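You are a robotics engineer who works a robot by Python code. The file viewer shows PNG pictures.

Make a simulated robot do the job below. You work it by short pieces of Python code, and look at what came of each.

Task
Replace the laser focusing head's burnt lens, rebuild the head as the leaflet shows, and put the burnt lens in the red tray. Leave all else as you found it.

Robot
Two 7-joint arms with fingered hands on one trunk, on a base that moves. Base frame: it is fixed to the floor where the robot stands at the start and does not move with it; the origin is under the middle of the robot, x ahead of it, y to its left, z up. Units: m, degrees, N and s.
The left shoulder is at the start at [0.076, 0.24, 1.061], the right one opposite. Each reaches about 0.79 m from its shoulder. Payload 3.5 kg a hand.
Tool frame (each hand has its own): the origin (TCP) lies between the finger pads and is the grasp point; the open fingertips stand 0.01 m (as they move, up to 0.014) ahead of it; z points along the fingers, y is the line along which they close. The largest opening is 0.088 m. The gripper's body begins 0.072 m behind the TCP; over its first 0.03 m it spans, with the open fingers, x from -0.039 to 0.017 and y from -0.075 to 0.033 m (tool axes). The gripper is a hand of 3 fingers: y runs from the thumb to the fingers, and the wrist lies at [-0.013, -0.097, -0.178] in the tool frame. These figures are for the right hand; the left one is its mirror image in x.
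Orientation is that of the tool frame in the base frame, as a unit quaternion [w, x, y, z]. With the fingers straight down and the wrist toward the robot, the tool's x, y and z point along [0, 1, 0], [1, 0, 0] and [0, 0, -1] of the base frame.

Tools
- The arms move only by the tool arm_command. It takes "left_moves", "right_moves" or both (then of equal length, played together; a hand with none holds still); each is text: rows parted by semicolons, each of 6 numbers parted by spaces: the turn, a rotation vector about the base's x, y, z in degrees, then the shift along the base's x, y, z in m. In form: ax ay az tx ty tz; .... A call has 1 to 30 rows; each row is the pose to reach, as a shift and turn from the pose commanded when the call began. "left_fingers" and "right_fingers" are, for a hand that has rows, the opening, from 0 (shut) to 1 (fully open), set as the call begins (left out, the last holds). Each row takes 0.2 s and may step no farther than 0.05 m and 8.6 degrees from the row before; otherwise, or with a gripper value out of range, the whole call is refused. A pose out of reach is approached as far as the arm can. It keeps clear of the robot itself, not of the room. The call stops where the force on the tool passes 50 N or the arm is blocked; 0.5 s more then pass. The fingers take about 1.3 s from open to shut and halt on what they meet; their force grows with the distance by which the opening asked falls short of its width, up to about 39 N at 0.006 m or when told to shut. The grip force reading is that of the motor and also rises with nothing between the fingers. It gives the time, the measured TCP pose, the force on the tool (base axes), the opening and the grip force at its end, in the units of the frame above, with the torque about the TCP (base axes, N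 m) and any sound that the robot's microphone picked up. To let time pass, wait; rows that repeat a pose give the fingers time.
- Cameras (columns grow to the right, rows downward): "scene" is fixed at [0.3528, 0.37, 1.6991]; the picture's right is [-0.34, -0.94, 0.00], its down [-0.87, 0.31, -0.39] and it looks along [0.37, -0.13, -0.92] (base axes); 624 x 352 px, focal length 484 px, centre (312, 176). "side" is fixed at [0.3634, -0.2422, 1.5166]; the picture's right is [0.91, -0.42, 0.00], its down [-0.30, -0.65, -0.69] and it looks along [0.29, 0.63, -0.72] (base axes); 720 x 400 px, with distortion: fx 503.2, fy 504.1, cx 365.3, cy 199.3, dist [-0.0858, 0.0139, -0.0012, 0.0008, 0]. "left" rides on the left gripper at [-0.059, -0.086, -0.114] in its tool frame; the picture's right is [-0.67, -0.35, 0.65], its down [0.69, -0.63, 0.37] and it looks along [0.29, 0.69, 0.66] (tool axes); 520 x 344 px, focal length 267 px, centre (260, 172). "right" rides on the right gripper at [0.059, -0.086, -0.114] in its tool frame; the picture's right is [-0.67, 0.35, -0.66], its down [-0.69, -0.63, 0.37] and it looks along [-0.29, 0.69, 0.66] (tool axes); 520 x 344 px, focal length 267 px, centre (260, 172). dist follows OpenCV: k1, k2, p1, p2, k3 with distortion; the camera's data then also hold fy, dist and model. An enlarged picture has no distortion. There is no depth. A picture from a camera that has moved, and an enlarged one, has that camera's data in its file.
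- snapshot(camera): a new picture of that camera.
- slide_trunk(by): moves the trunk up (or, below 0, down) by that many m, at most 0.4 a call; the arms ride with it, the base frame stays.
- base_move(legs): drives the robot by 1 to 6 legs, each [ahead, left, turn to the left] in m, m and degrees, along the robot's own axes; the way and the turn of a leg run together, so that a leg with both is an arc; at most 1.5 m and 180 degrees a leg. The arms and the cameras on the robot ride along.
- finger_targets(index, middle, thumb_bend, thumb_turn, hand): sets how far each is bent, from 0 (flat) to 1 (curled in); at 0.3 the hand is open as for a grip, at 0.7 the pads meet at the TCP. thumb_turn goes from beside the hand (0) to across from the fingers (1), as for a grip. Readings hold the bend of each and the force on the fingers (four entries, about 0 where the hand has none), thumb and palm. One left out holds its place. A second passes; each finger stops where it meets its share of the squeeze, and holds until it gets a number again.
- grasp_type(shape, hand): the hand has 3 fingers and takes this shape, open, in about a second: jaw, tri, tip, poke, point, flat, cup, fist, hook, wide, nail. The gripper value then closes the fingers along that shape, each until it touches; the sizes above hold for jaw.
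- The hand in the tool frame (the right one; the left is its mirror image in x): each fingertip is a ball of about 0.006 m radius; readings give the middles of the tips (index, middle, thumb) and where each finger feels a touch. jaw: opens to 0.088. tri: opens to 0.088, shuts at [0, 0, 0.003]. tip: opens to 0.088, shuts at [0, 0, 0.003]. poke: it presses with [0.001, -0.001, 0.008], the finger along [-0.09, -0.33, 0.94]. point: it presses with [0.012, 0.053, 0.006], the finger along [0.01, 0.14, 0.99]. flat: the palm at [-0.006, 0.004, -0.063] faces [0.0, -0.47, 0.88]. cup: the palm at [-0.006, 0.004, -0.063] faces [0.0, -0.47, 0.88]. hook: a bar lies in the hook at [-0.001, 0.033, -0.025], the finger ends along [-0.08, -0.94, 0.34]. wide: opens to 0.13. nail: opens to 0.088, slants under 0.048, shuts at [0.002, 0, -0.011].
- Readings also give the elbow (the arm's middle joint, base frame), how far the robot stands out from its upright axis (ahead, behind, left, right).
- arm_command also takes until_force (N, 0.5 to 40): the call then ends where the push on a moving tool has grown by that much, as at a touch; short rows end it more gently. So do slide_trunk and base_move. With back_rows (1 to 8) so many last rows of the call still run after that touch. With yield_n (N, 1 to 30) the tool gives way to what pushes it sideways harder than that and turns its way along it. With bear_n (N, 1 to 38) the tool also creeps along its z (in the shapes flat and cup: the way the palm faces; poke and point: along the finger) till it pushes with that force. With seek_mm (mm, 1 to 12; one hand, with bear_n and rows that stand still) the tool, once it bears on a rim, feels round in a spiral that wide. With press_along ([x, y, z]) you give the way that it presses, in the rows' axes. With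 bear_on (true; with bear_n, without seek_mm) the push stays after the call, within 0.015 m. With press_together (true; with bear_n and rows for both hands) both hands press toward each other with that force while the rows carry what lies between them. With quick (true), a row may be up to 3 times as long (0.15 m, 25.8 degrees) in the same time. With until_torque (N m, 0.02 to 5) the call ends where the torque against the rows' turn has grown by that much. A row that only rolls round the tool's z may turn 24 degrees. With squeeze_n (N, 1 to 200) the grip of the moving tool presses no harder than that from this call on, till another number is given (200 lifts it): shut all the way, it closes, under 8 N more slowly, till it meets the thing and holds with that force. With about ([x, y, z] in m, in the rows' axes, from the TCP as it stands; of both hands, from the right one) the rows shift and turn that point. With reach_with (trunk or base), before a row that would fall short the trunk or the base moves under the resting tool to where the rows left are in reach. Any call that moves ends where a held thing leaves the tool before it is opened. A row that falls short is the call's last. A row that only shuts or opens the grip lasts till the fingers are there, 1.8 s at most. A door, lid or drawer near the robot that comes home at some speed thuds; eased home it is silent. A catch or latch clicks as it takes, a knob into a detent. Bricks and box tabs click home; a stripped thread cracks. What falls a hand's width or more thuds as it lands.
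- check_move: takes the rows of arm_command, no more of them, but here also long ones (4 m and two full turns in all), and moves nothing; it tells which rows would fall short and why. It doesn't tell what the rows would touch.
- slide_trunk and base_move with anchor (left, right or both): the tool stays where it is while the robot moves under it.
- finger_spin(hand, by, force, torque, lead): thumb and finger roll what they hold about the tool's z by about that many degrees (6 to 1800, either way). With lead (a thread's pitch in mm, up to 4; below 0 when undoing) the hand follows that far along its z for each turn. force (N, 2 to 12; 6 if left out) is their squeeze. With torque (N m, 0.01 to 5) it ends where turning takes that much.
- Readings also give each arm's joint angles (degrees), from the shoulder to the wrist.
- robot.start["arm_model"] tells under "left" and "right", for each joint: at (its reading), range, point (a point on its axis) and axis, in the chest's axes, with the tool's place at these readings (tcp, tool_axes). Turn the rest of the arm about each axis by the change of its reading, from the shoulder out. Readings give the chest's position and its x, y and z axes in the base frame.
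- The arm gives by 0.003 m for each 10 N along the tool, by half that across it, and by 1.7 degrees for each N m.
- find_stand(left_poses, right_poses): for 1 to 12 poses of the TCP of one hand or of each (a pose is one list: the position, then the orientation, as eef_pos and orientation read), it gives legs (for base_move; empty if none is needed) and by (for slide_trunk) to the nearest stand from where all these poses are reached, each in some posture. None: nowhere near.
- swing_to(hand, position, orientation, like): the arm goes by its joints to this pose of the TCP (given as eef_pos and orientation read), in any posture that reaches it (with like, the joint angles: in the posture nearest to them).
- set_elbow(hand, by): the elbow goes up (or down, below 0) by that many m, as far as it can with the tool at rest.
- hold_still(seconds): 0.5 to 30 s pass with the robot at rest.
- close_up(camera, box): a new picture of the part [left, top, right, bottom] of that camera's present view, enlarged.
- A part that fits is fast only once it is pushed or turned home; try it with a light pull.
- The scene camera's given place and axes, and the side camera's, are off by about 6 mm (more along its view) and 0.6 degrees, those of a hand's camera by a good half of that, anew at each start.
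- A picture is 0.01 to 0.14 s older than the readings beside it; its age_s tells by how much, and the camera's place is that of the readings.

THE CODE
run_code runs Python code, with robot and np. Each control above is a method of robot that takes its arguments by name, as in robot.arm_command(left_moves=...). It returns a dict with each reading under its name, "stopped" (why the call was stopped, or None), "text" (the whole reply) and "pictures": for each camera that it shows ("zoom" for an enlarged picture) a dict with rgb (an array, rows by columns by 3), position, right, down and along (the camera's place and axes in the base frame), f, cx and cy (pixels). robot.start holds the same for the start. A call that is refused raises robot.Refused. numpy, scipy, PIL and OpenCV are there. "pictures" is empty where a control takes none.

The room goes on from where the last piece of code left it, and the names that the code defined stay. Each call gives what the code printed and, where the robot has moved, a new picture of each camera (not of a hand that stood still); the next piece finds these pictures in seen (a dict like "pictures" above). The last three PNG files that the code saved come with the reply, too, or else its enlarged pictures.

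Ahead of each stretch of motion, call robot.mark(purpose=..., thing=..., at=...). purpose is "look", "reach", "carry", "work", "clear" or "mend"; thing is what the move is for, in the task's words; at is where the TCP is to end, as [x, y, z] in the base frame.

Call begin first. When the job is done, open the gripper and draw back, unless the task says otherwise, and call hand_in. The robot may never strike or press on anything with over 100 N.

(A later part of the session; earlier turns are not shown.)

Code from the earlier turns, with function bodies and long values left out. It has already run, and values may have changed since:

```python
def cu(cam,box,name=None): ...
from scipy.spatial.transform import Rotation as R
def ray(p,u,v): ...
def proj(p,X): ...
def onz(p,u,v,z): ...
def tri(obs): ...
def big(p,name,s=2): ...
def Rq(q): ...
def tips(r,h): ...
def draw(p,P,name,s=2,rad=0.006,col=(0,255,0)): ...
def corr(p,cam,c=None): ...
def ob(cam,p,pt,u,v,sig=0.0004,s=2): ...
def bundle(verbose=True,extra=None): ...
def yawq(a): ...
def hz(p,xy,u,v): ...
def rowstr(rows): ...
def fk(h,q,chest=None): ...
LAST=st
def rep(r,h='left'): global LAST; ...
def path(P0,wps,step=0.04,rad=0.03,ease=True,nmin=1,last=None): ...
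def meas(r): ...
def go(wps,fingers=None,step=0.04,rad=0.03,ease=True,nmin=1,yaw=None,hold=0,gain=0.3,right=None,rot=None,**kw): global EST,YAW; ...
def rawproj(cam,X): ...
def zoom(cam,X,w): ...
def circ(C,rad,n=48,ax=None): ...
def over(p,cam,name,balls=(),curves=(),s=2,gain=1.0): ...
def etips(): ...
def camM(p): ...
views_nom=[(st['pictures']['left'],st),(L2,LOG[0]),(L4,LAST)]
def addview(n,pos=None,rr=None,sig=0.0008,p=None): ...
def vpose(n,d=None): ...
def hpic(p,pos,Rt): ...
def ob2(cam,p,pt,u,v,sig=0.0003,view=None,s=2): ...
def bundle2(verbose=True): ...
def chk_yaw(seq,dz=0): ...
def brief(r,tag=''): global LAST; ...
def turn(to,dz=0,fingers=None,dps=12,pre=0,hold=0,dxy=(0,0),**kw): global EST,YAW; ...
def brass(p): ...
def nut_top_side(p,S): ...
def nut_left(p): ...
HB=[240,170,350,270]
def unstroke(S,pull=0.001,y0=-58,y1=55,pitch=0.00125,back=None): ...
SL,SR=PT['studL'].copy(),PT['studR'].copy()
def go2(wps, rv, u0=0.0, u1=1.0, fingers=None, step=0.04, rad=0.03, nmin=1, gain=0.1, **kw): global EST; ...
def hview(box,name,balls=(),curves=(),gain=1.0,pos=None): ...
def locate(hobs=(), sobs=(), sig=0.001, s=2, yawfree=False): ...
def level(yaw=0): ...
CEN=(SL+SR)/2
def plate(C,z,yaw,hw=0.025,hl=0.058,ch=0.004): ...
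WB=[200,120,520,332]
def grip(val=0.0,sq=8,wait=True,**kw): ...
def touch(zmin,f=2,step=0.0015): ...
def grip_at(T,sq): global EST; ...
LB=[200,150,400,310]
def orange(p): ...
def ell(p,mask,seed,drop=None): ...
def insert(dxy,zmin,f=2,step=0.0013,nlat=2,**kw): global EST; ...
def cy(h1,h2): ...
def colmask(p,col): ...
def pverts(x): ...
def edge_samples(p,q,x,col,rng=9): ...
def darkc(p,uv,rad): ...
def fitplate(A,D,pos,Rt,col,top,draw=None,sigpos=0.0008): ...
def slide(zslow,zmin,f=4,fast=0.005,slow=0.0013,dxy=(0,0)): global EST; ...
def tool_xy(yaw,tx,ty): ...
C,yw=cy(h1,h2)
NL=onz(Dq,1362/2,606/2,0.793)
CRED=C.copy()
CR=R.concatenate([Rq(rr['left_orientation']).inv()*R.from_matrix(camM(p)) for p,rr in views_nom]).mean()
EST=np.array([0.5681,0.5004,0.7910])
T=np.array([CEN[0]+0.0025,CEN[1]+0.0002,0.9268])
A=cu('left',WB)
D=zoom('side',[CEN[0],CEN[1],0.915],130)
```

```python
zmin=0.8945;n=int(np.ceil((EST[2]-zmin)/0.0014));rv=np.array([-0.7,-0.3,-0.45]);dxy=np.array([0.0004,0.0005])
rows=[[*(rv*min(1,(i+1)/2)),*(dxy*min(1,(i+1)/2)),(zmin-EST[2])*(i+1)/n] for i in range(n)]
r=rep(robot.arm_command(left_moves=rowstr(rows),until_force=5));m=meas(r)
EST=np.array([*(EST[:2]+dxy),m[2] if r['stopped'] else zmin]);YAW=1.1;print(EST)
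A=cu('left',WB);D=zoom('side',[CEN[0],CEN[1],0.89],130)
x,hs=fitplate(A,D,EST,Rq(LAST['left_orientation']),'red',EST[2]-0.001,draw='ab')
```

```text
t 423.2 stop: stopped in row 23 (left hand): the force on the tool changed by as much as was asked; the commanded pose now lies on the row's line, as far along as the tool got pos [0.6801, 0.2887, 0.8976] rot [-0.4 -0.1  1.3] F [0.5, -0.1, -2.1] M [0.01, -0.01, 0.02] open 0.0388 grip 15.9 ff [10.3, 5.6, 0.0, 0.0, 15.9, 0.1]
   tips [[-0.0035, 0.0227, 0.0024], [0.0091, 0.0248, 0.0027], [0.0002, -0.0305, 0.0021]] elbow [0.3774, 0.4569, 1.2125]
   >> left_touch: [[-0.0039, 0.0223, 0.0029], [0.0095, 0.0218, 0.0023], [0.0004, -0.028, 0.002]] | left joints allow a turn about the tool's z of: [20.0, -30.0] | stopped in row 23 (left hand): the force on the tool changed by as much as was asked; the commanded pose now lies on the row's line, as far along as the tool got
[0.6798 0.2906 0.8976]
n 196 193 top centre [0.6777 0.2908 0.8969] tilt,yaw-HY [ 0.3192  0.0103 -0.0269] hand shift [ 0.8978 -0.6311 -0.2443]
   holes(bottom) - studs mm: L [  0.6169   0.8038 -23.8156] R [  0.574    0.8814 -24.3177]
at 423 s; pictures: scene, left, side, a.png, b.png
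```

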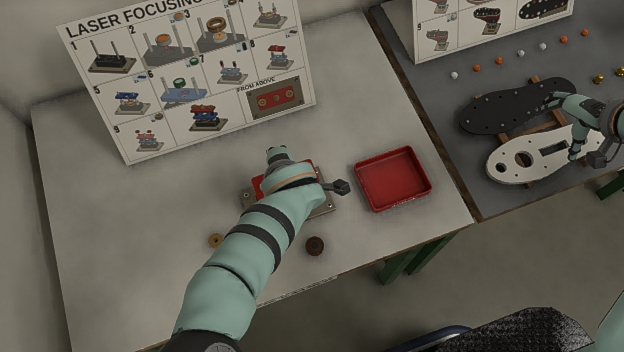

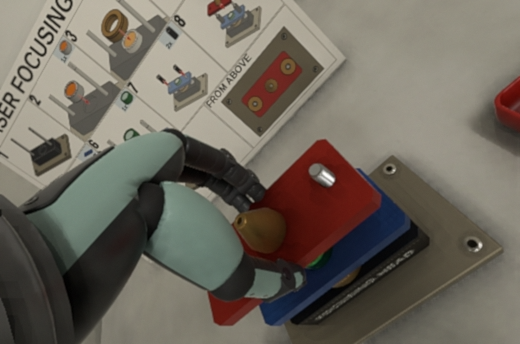

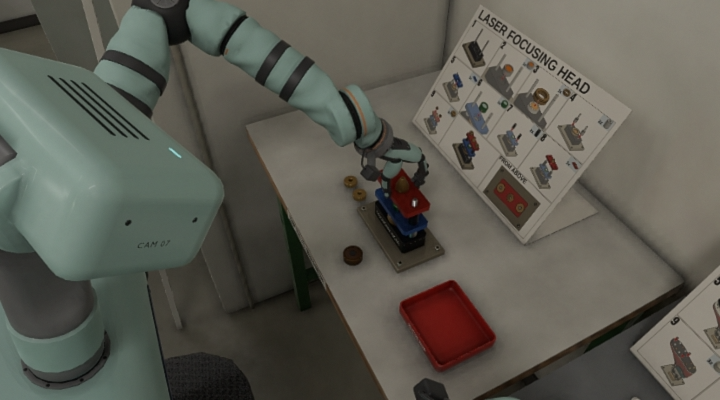

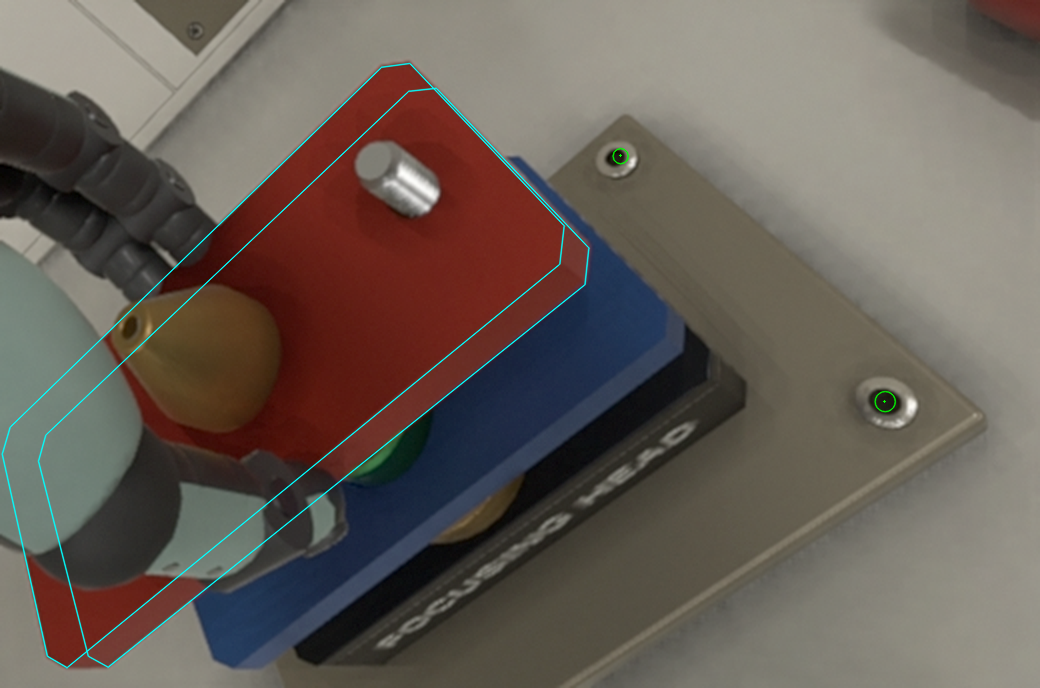

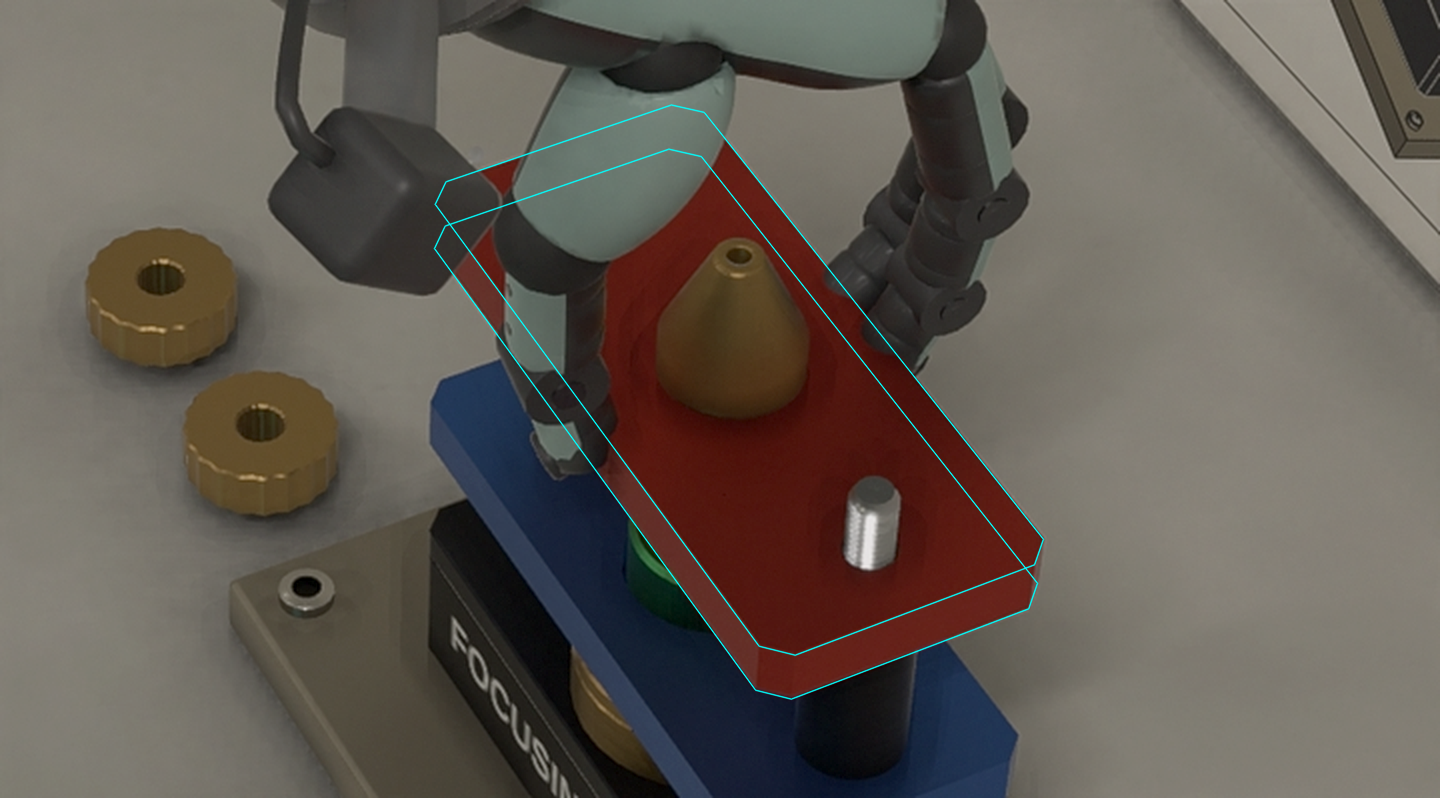

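```python
Dq=corr(D,'side');print(onz(Dq,261/2,423/2,0.793),onz(Dq,161/2,277/2,0.793))
robot.mark(purpose='clear',thing='red nozzle plate',at=[0.6798,0.2906,0.945])
r=grip(0.70,16)
T=np.array([0.6465,0.4046,0.835])
robot.mark(purpose='reach',thing='left thumb nut',at=[T[0],T[1],0.7925])
r=go2([[0.6798,0.2906,0.955],[0.655,0.40,0.945],T],level(0),u0=0.2,u1=0.85,step=0.035,rad=0.025);YAW=0
r=rep(robot.grasp_type(shape='tip',hand='left'))
CV=[circ([NL[0],NL[1],0.793],0.0143),circ([NL[0],NL[1],0.793],0.0045)]
q,A=hview(LB,'a',curves=CV,gain=1.2)
D=zoom('side',[CEN[0],CEN[1],0.87],150);big(D,'b')
```

```text
[0.6465 0.4048 0.793 ] [0.6455 0.4479 0.793 ]
grip t 424.6  pos [0.6797, 0.2882, 0.8977] rot [-0.4 -0.1  1.3] F [-0.1, 0.1, -0.2] M [0.03, 0.0, -0.02] op 0.061 g 0.0 ff [0.1, 0.0, 0.0] left_mean force: [-0.2, -0.22, -0.52]
t 427.4 stop: None pos [0.6471, 0.4028, 0.8348] rot [-0.8 -0.2  0.2] F [-0.9, 0.9, 0.4] M [0.0, 0.01, 0.0] open 0.0613 grip 0.0 ff [0.0, 0.0, 0.1, 0.0, 0.0, 0.1]
   tips [[-0.0048, 0.0369, 0.0033], [0.0094, 0.0361, 0.0049], [0.0, -0.0382, 0.0019]] elbow [0.3296, 0.5139, 1.1787]
   >> left joints allow a turn about the tool's z of: [0.0, -80.0]
   target [0.6465 0.4046 0.835 ] meas-target mm [ 0.6 -1.8 -0.2] EST [0.6466 0.4044 0.835 ]
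t 428.3 stop: None pos [0.6473, 0.4028, 0.8348] rot [-0.8 -0.2  0.2] F [0.6, 0.0, -0.3] M [-0.02, -0.01, 0.04] open 0.0809 grip 0.1 ff [0.0, 0.0, 0.0, 0.1, 0.0, 0.1]
   tips [[0.0003, 0.0486, 0.0022], [0.0085, -0.0028, -0.0344], [-0.0001, -0.05, 0.0011]] elbow [0.3296, 0.5139, 1.1787]
at 430 s; pictures: scene, left, side, a.png, b.png
```

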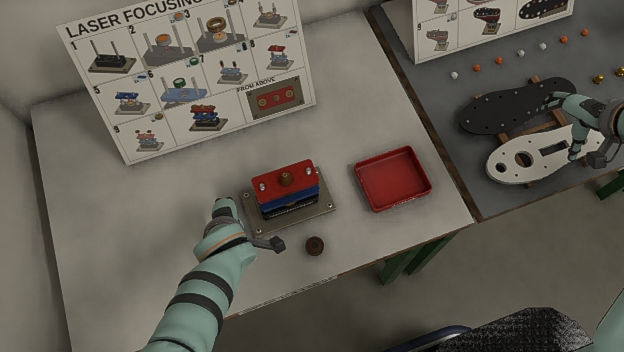

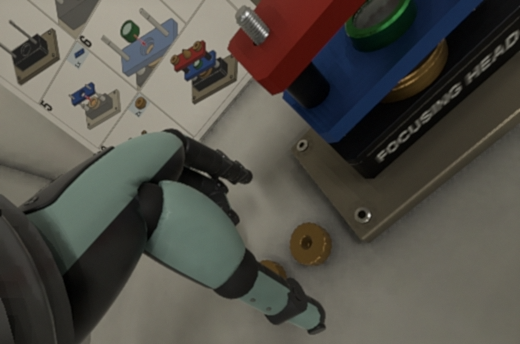

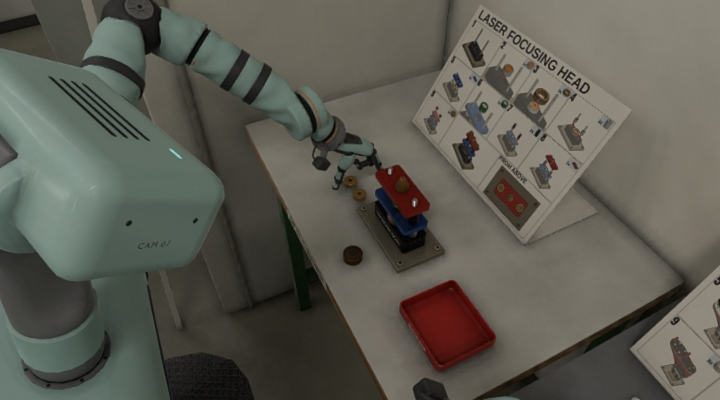

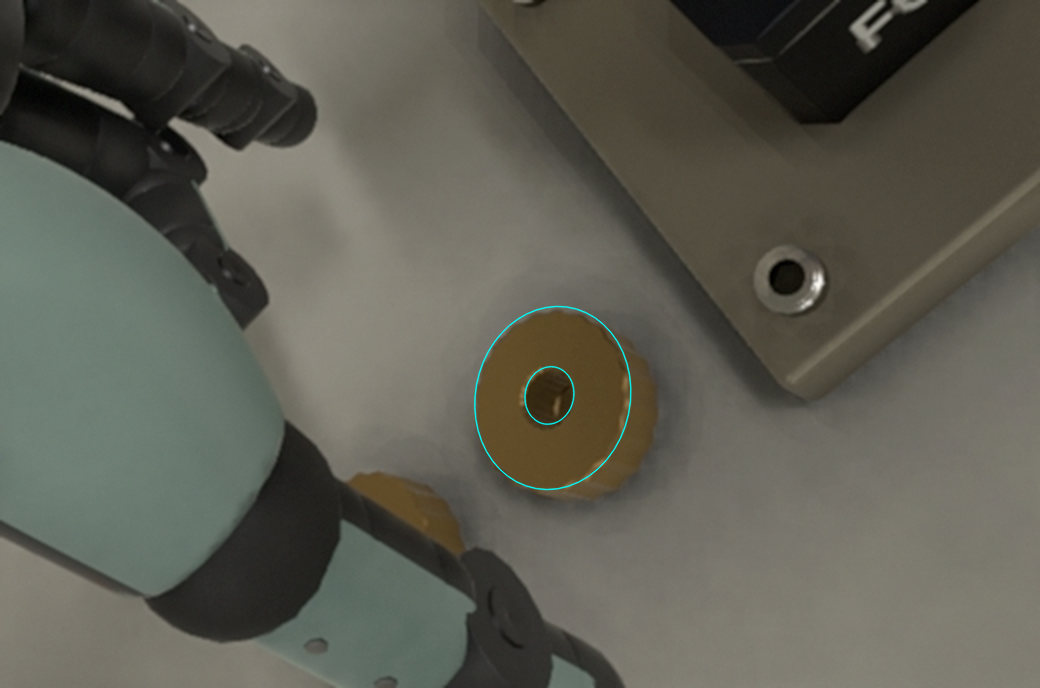

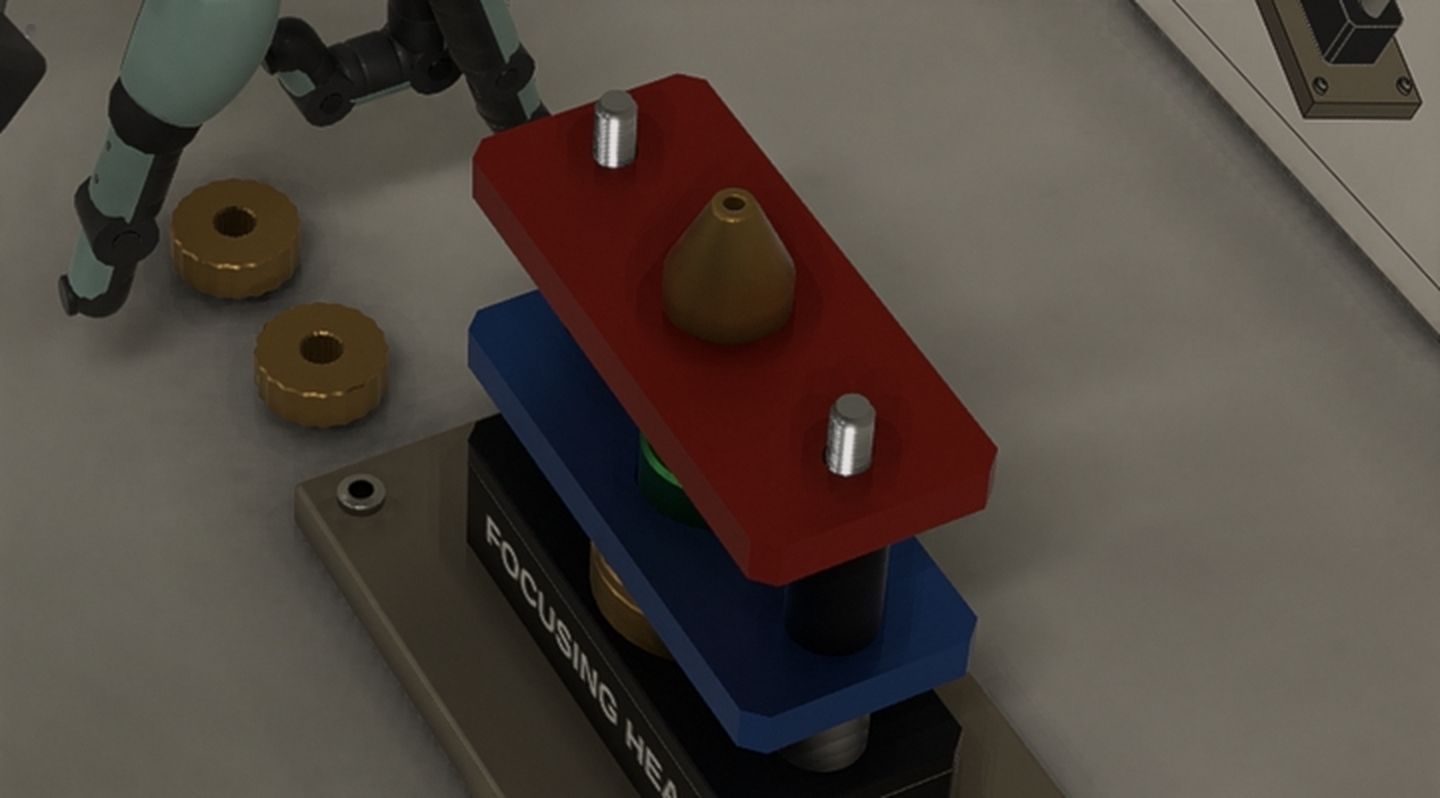

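```python
r=go([[0.6466,0.4047,0.7922]],step=0.008,until_force=5,gain=0.1,rot=level(0),fingers=0.46)
q0,A0=hview(HB,'c',curves=CV,gain=1.2)
r=grip(0,8)
q,A=hview(HB,'a',curves=CV,gain=1.2)
D=zoom('side',NL,120);Dq=over(D,'side','b',curves=CV,gain=1.3)
print(LAST['left_fingertips'])
```

```text
t 434.1 stop: None pos [0.6477, 0.4033, 0.7916] rot [ 0.3  0.  -0.3] F [-0.3, 0.4, -0.4] M [0.01, 0.0, -0.01] open 0.0399 grip 0.1 ff [0.0, 0.0, 0.0, 0.1, 0.0, 0.0]
   tips [[-0.0005, 0.0259, 0.0027], [0.0083, -0.0027, -0.0401], [-0.0001, -0.0268, 0.0018]] elbow [0.3573, 0.4993, 1.1706]
   >> left joints allow a turn about the tool's z of: [70.0, -60.0]
   target [0.6466 0.4047 0.7922] meas-target mm [ 1.1 -1.4 -0.6] EST [0.6467 0.4046 0.7921]
grip t 435.4  pos [0.648, 0.4034, 0.7912] rot [ 0.3  0.  -0.3] F [0.1, -0.3, 0.6] M [0.02, -0.02, 0.01] op 0.0266 g 7.5 ff [4.1, 0.0, 4.1] left_mean force: [-0.2, -0.08, 0.14] | left_touch: [[-0.0005, 0.0135, 0.003], -, [-0.0004, -0.0157, 0.0014]]
wait t 435.9  pos [0.648, 0.4033, 0.7914] rot [ 0.3  0.  -0.3] F [1.1, -0.3, -0.5] M [-0.03, 0.02, 0.03] op 0.0235 g 8.0 ff [7.0, 0.1, 7.1] left_mean force: [-0.2, -0.14, 0.2] | left_touch: [[-0.0008, 0.0134, 0.003], -, [0.0, -0.0138, 0.0018]]
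[[0.0004, 0.0161, 0.0035], [0.008, -0.0028, -0.0446], [0.0001, -0.0196, 0.0024]]
at 436 s; pictures: scene, left, side, c.png, a.png, b.png
```

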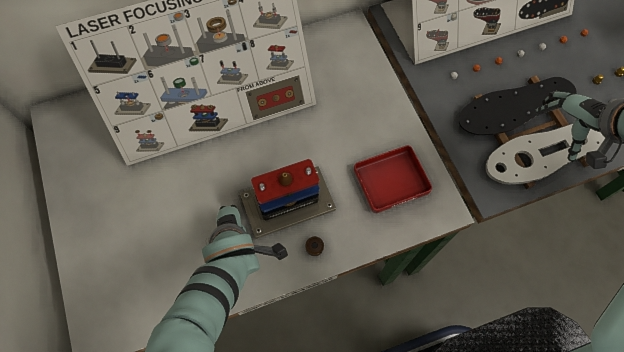

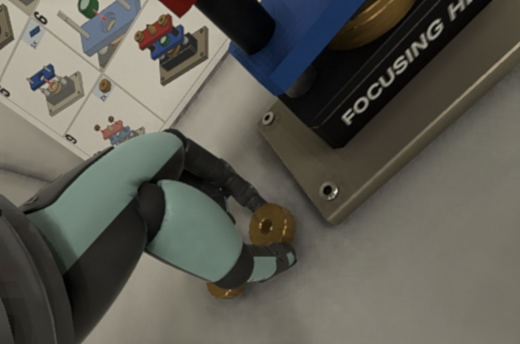

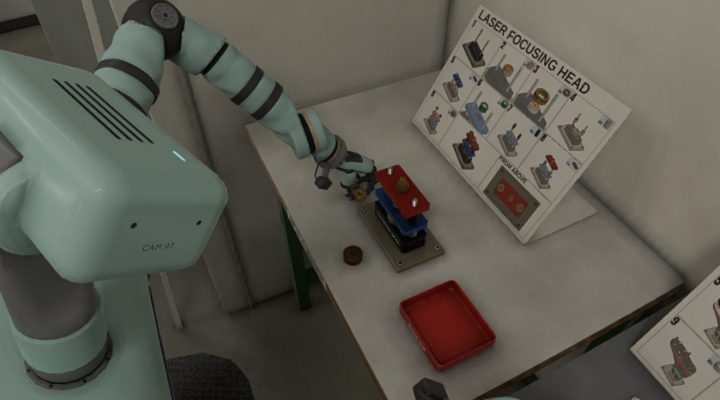

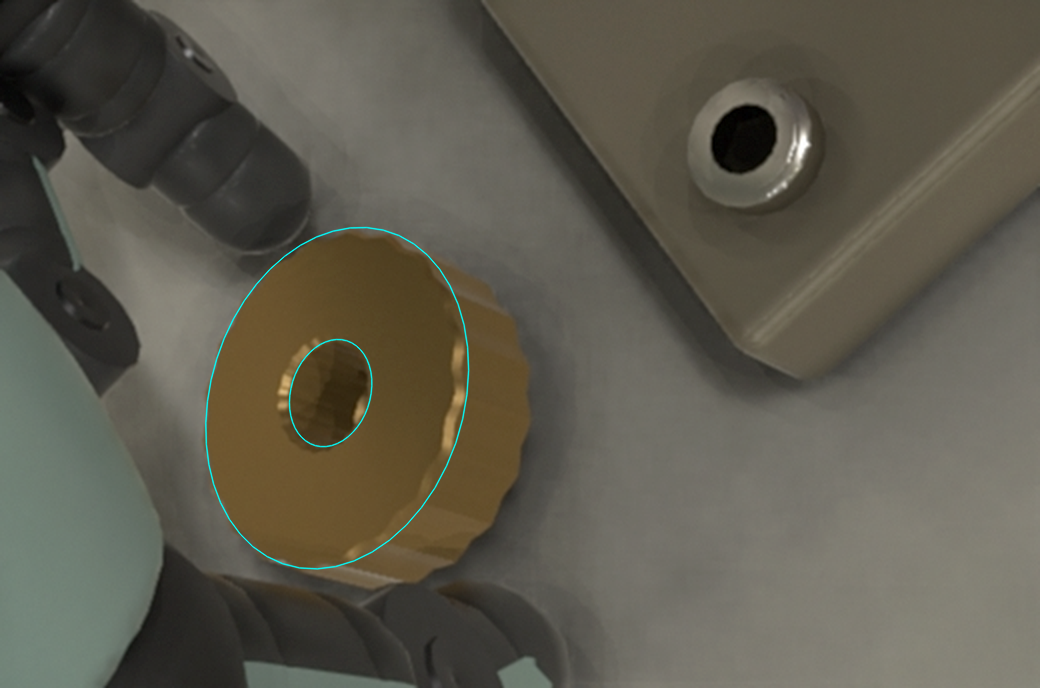

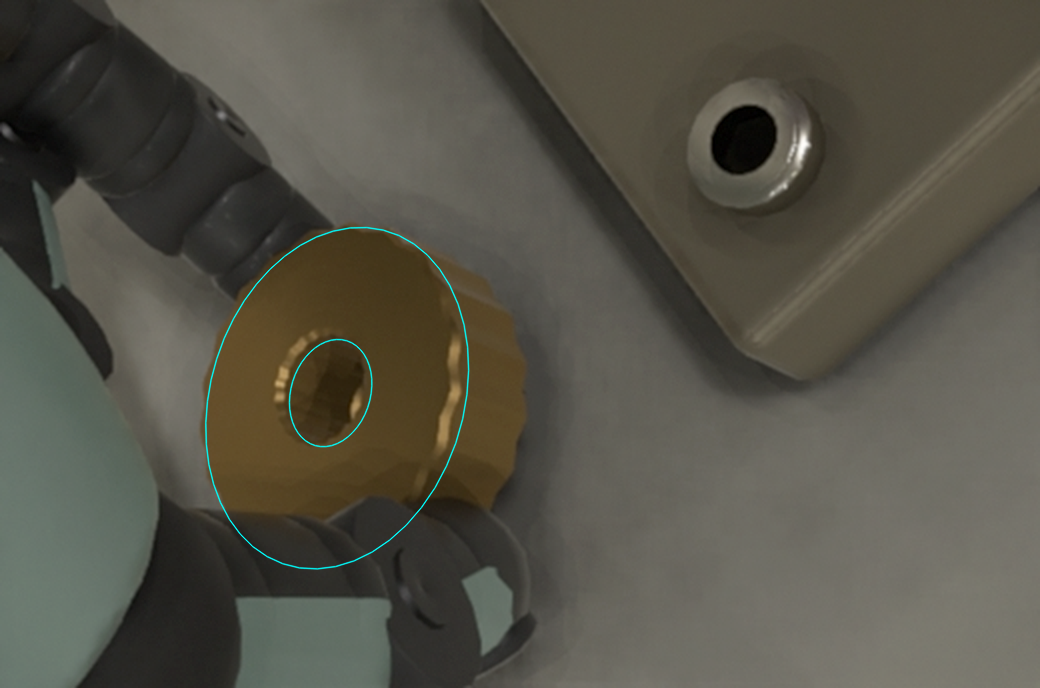

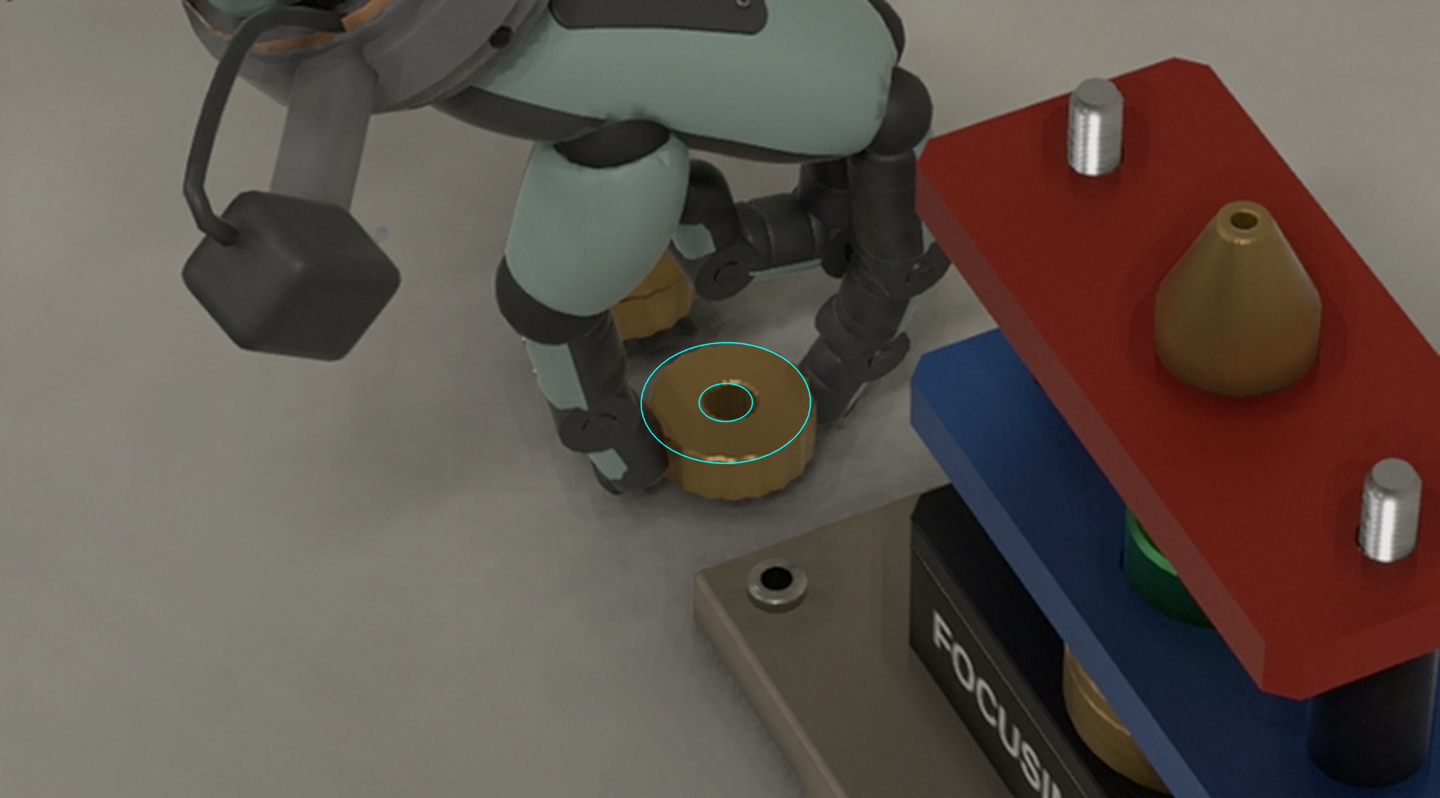

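```python
T=np.array([SL[0],SL[1]+0.0002,0.927])
robot.mark(purpose='carry',thing='left thumb nut',at=[T[0],T[1],0.9135])
r=go([[EST[0],EST[1],0.945],[T[0],T[1],0.947],T],step=0.03,rad=0.02,gain=0.1,rot=level(0))
def nutcv(S,z): return [circ([S[0],S[1],z],0.0143),circ([S[0],S[1],z],0.0045),circ([S[0],S[1],z-0.013],0.0143),circ([S[0],S[1],0.8973],0.004)]
CV=nutcv(SL,EST[2]+0.001)
q,A=hview(HB,'a',curves=CV,gain=1.2)
D=zoom('side',SL+[0,0,0.005],120);Dq=over(D,'side','b',curves=CV,gain=1.3)
```

```text
t 438.7 stop: None pos [0.6765, 0.3337, 0.9272] rot [0.2 0.  0.2] F [-0.1, -0.5, -1.2] M [-0.01, -0.02, -0.02] open 0.023 grip 7.8 ff [6.8, 0.0, 0.0, 0.1, 6.6, 0.1]
   tips [[0.0004, 0.0161, 0.0035], [0.0082, -0.0026, -0.0496], [0.0001, -0.0196, 0.0024]] elbow [0.3456, 0.469, 1.2333]
   >> left_touch: [[-0.001, 0.0125, 0.0034], -, [0.0015, -0.0136, 0.002]] | left joints allow a turn about the tool's z of: [60.0, -60.0]
   target [0.6762 0.3343 0.927 ] meas-target mm [ 0.3 -0.6  0.2] EST [0.6762 0.3342 0.927 ]
at 439 s; pictures: scene, left, side, a.png, b.png
```

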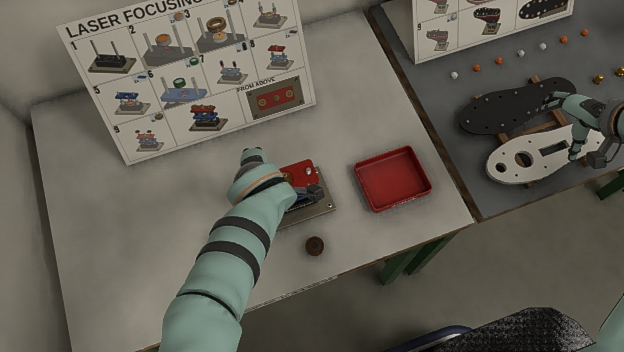

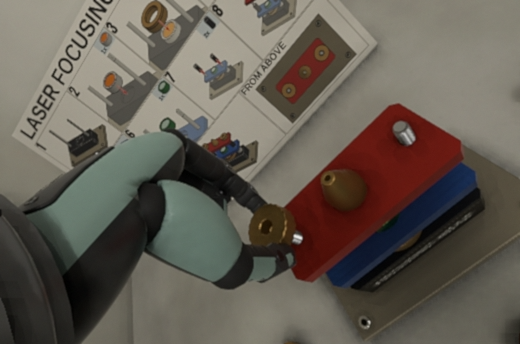

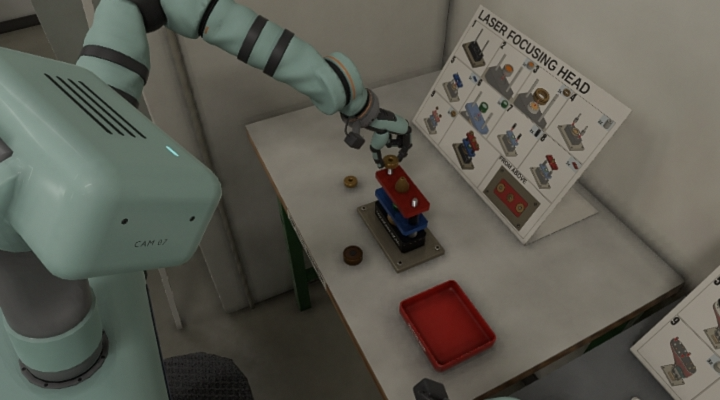

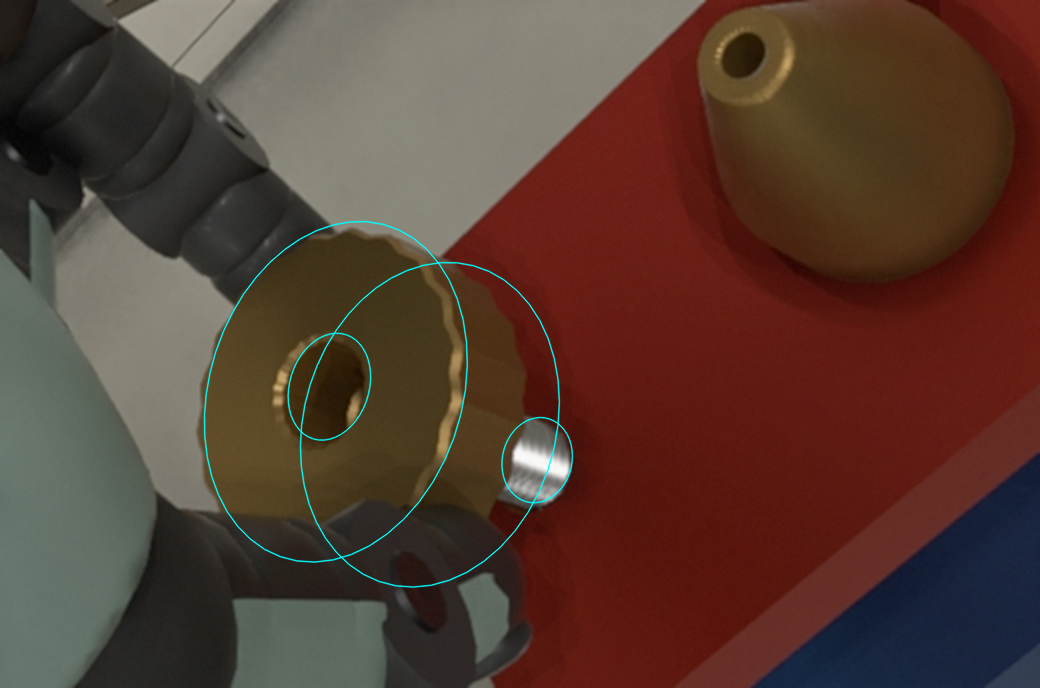

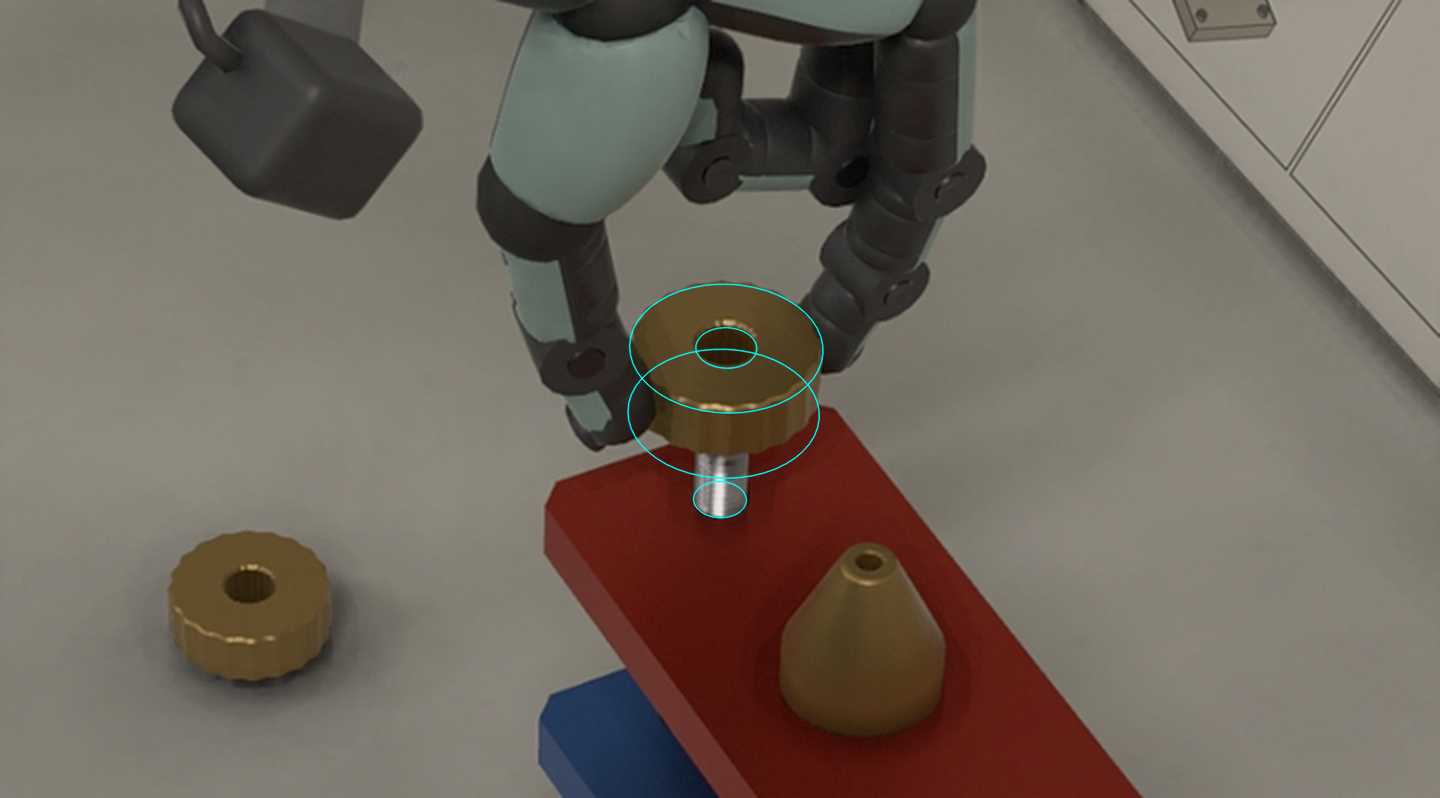

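```python
r=insert((0,-0.0003),0.909,f=2.5,step=0.0012,nlat=2)
CV=nutcv(SL,EST[2]+0.0015)
q,A=hview(HB,'a',curves=CV,gain=1.2)
D=zoom('side',SL,120);Dq=over(D,'side','b',curves=CV,gain=1.3);print(nut_top_side(D,SL))
```

```text
t 441.6 stop: stopped in row 12 (left hand): the force on the tool changed by as much as was asked; the commanded pose now lies on the row's line, as far along as the tool got pos [0.6774, 0.3327, 0.915] rot [0.2 0.  0.2] F [0.4, 0.7, -1.0] M [0.0, 0.02, 0.0] open 0.023 grip 7.7 ff [7.3, 0.1, 0.1, 0.1, 6.3, 0.0]
   tips [[0.0004, 0.0161, 0.0035], [0.0082, -0.0026, -0.0496], [0.001, -0.0187, 0.0018]] elbow [0.3515, 0.4746, 1.2235]
   >> left_touch: [[-0.0001, 0.0135, 0.0029], -, [0.0006, -0.0139, 0.0015]] | left joints allow a turn about the tool's z of: [10.0, -60.0] | stopped in row 12 (left hand): the force on the tool changed by as much as was asked; the commanded pose now lies on the row's line, as far along as the tool got
   EST [0.6762 0.3339 0.915 ]
0.9152255071730528
at 442 s; pictures: scene, left, side, a.png, b.png
```

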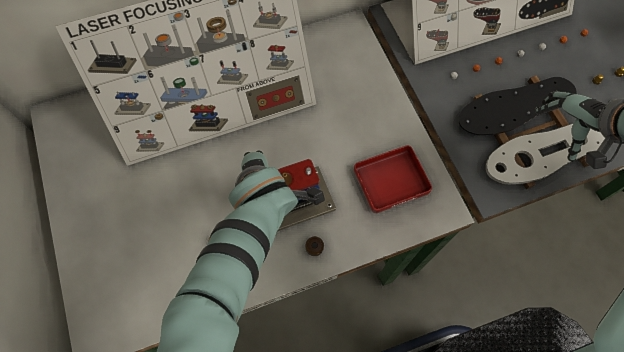

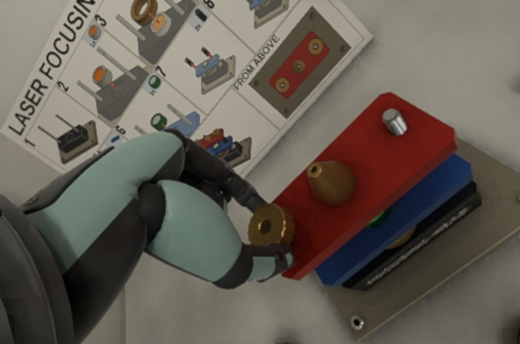

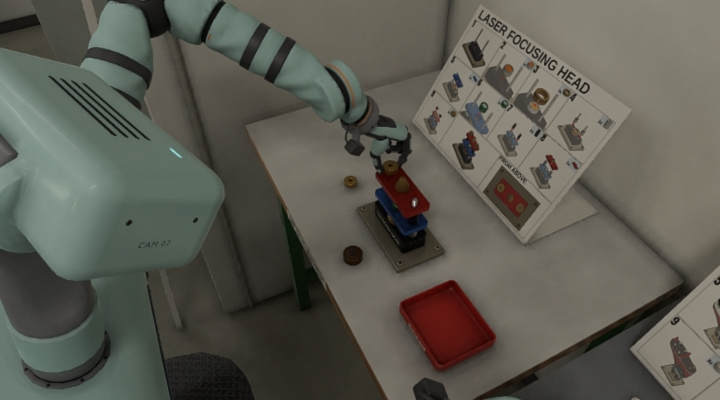

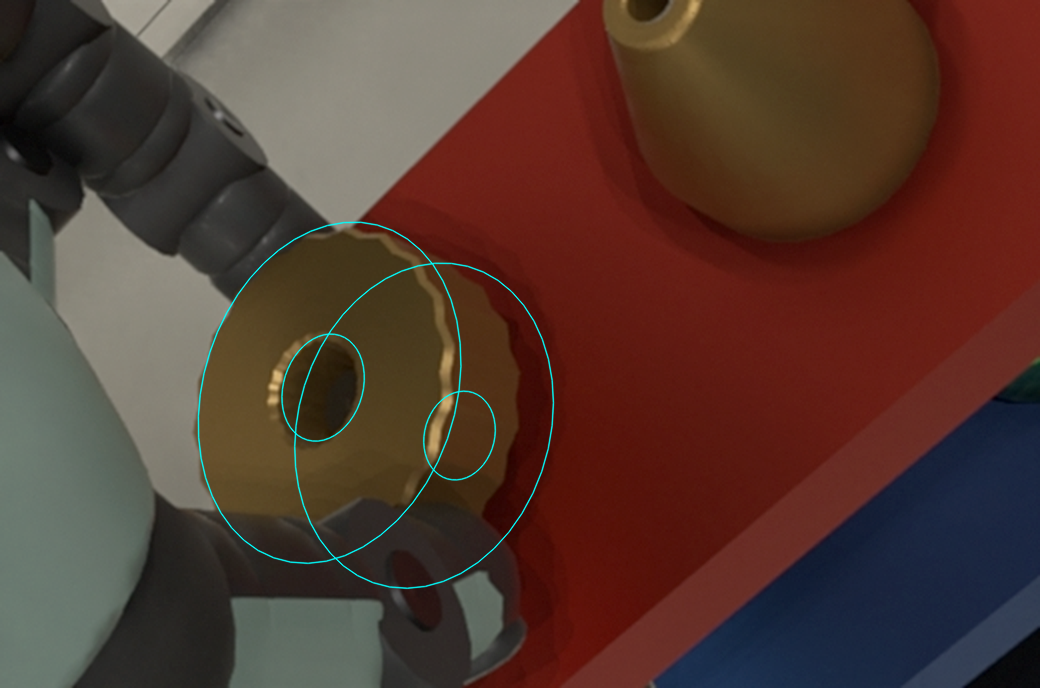

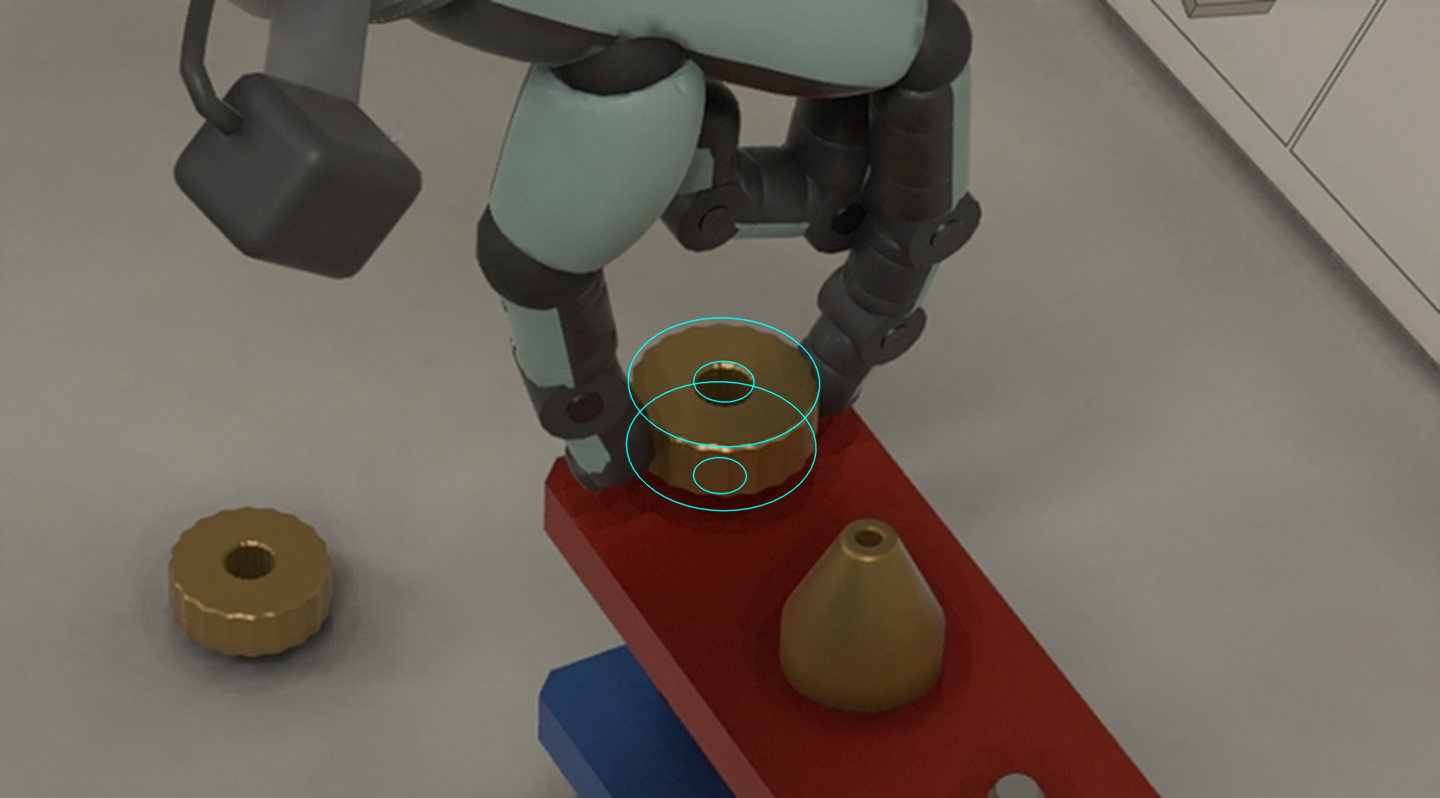

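```python
robot.mark(purpose='work',thing='left thumb nut',at=[SL[0],SL[1],0.910])
r=turn(-58,dps=9,pre=2,bear_n=2.5)
print(r['text'][:600])
EST[2]=meas(r)[2]
A=cu('left',HB);big(A,'a')
D=zoom('side',SL,120);big(D,'b');print(nut_top_side(D,SL),EST)
```

```text
turn t 444.2  pos [0.6771, 0.334, 0.9134] rot [ -0.3  -0.1 -58. ] F [0.6, 0.1, 2.8] M [0.01, 0.03, 0.05] op 0.0231 g 7.6 ff [7.1, 0.1, 7.3] left_touch: [[-0.0003, 0.0124, 0.0026], -, [0.0003, -0.0147, 0.0015]]
time_s: 444.2
left_eef_pos: [0.6771, 0.334, 0.9134]
left_orientation: [0.002, 0.961, 0.276, -0.001]
left_ft_force: [0.6, 0.1, 2.8]
left_moment: [0.01, 0.03, 0.05]
left_opening: 0.0231
left_grasp_force: 7.6
left_shape: tip
left_bend: [0.6, 1.0, 0.6, 1.0]
left_finger forces: [7.1, 0.1, 0.0, 0.0, 7.3, 0.0]
left_fingertips: [[0.0004, 0.0161, 0.0035], [0.0082, -0.0026, -0.0496], [-0.0001, -0.0173, 0.0033]]
left_touch: [[-0.0003, 0.0124, 0.0026], -, [0.0003, -0.0147, 0.0015]]
left_joint angles: [-65.4, 133.4, 68.9, 86.2, 156.1, -53.5, -38.9]
left_elbow: [0.3647, 0.4972, 1.1653]
right_eef_pos: [0.578
0.9150093111820065 [0.6762 0.3339 0.9134]
at 444 s; pictures: scene, left, side, a.png, b.png
```

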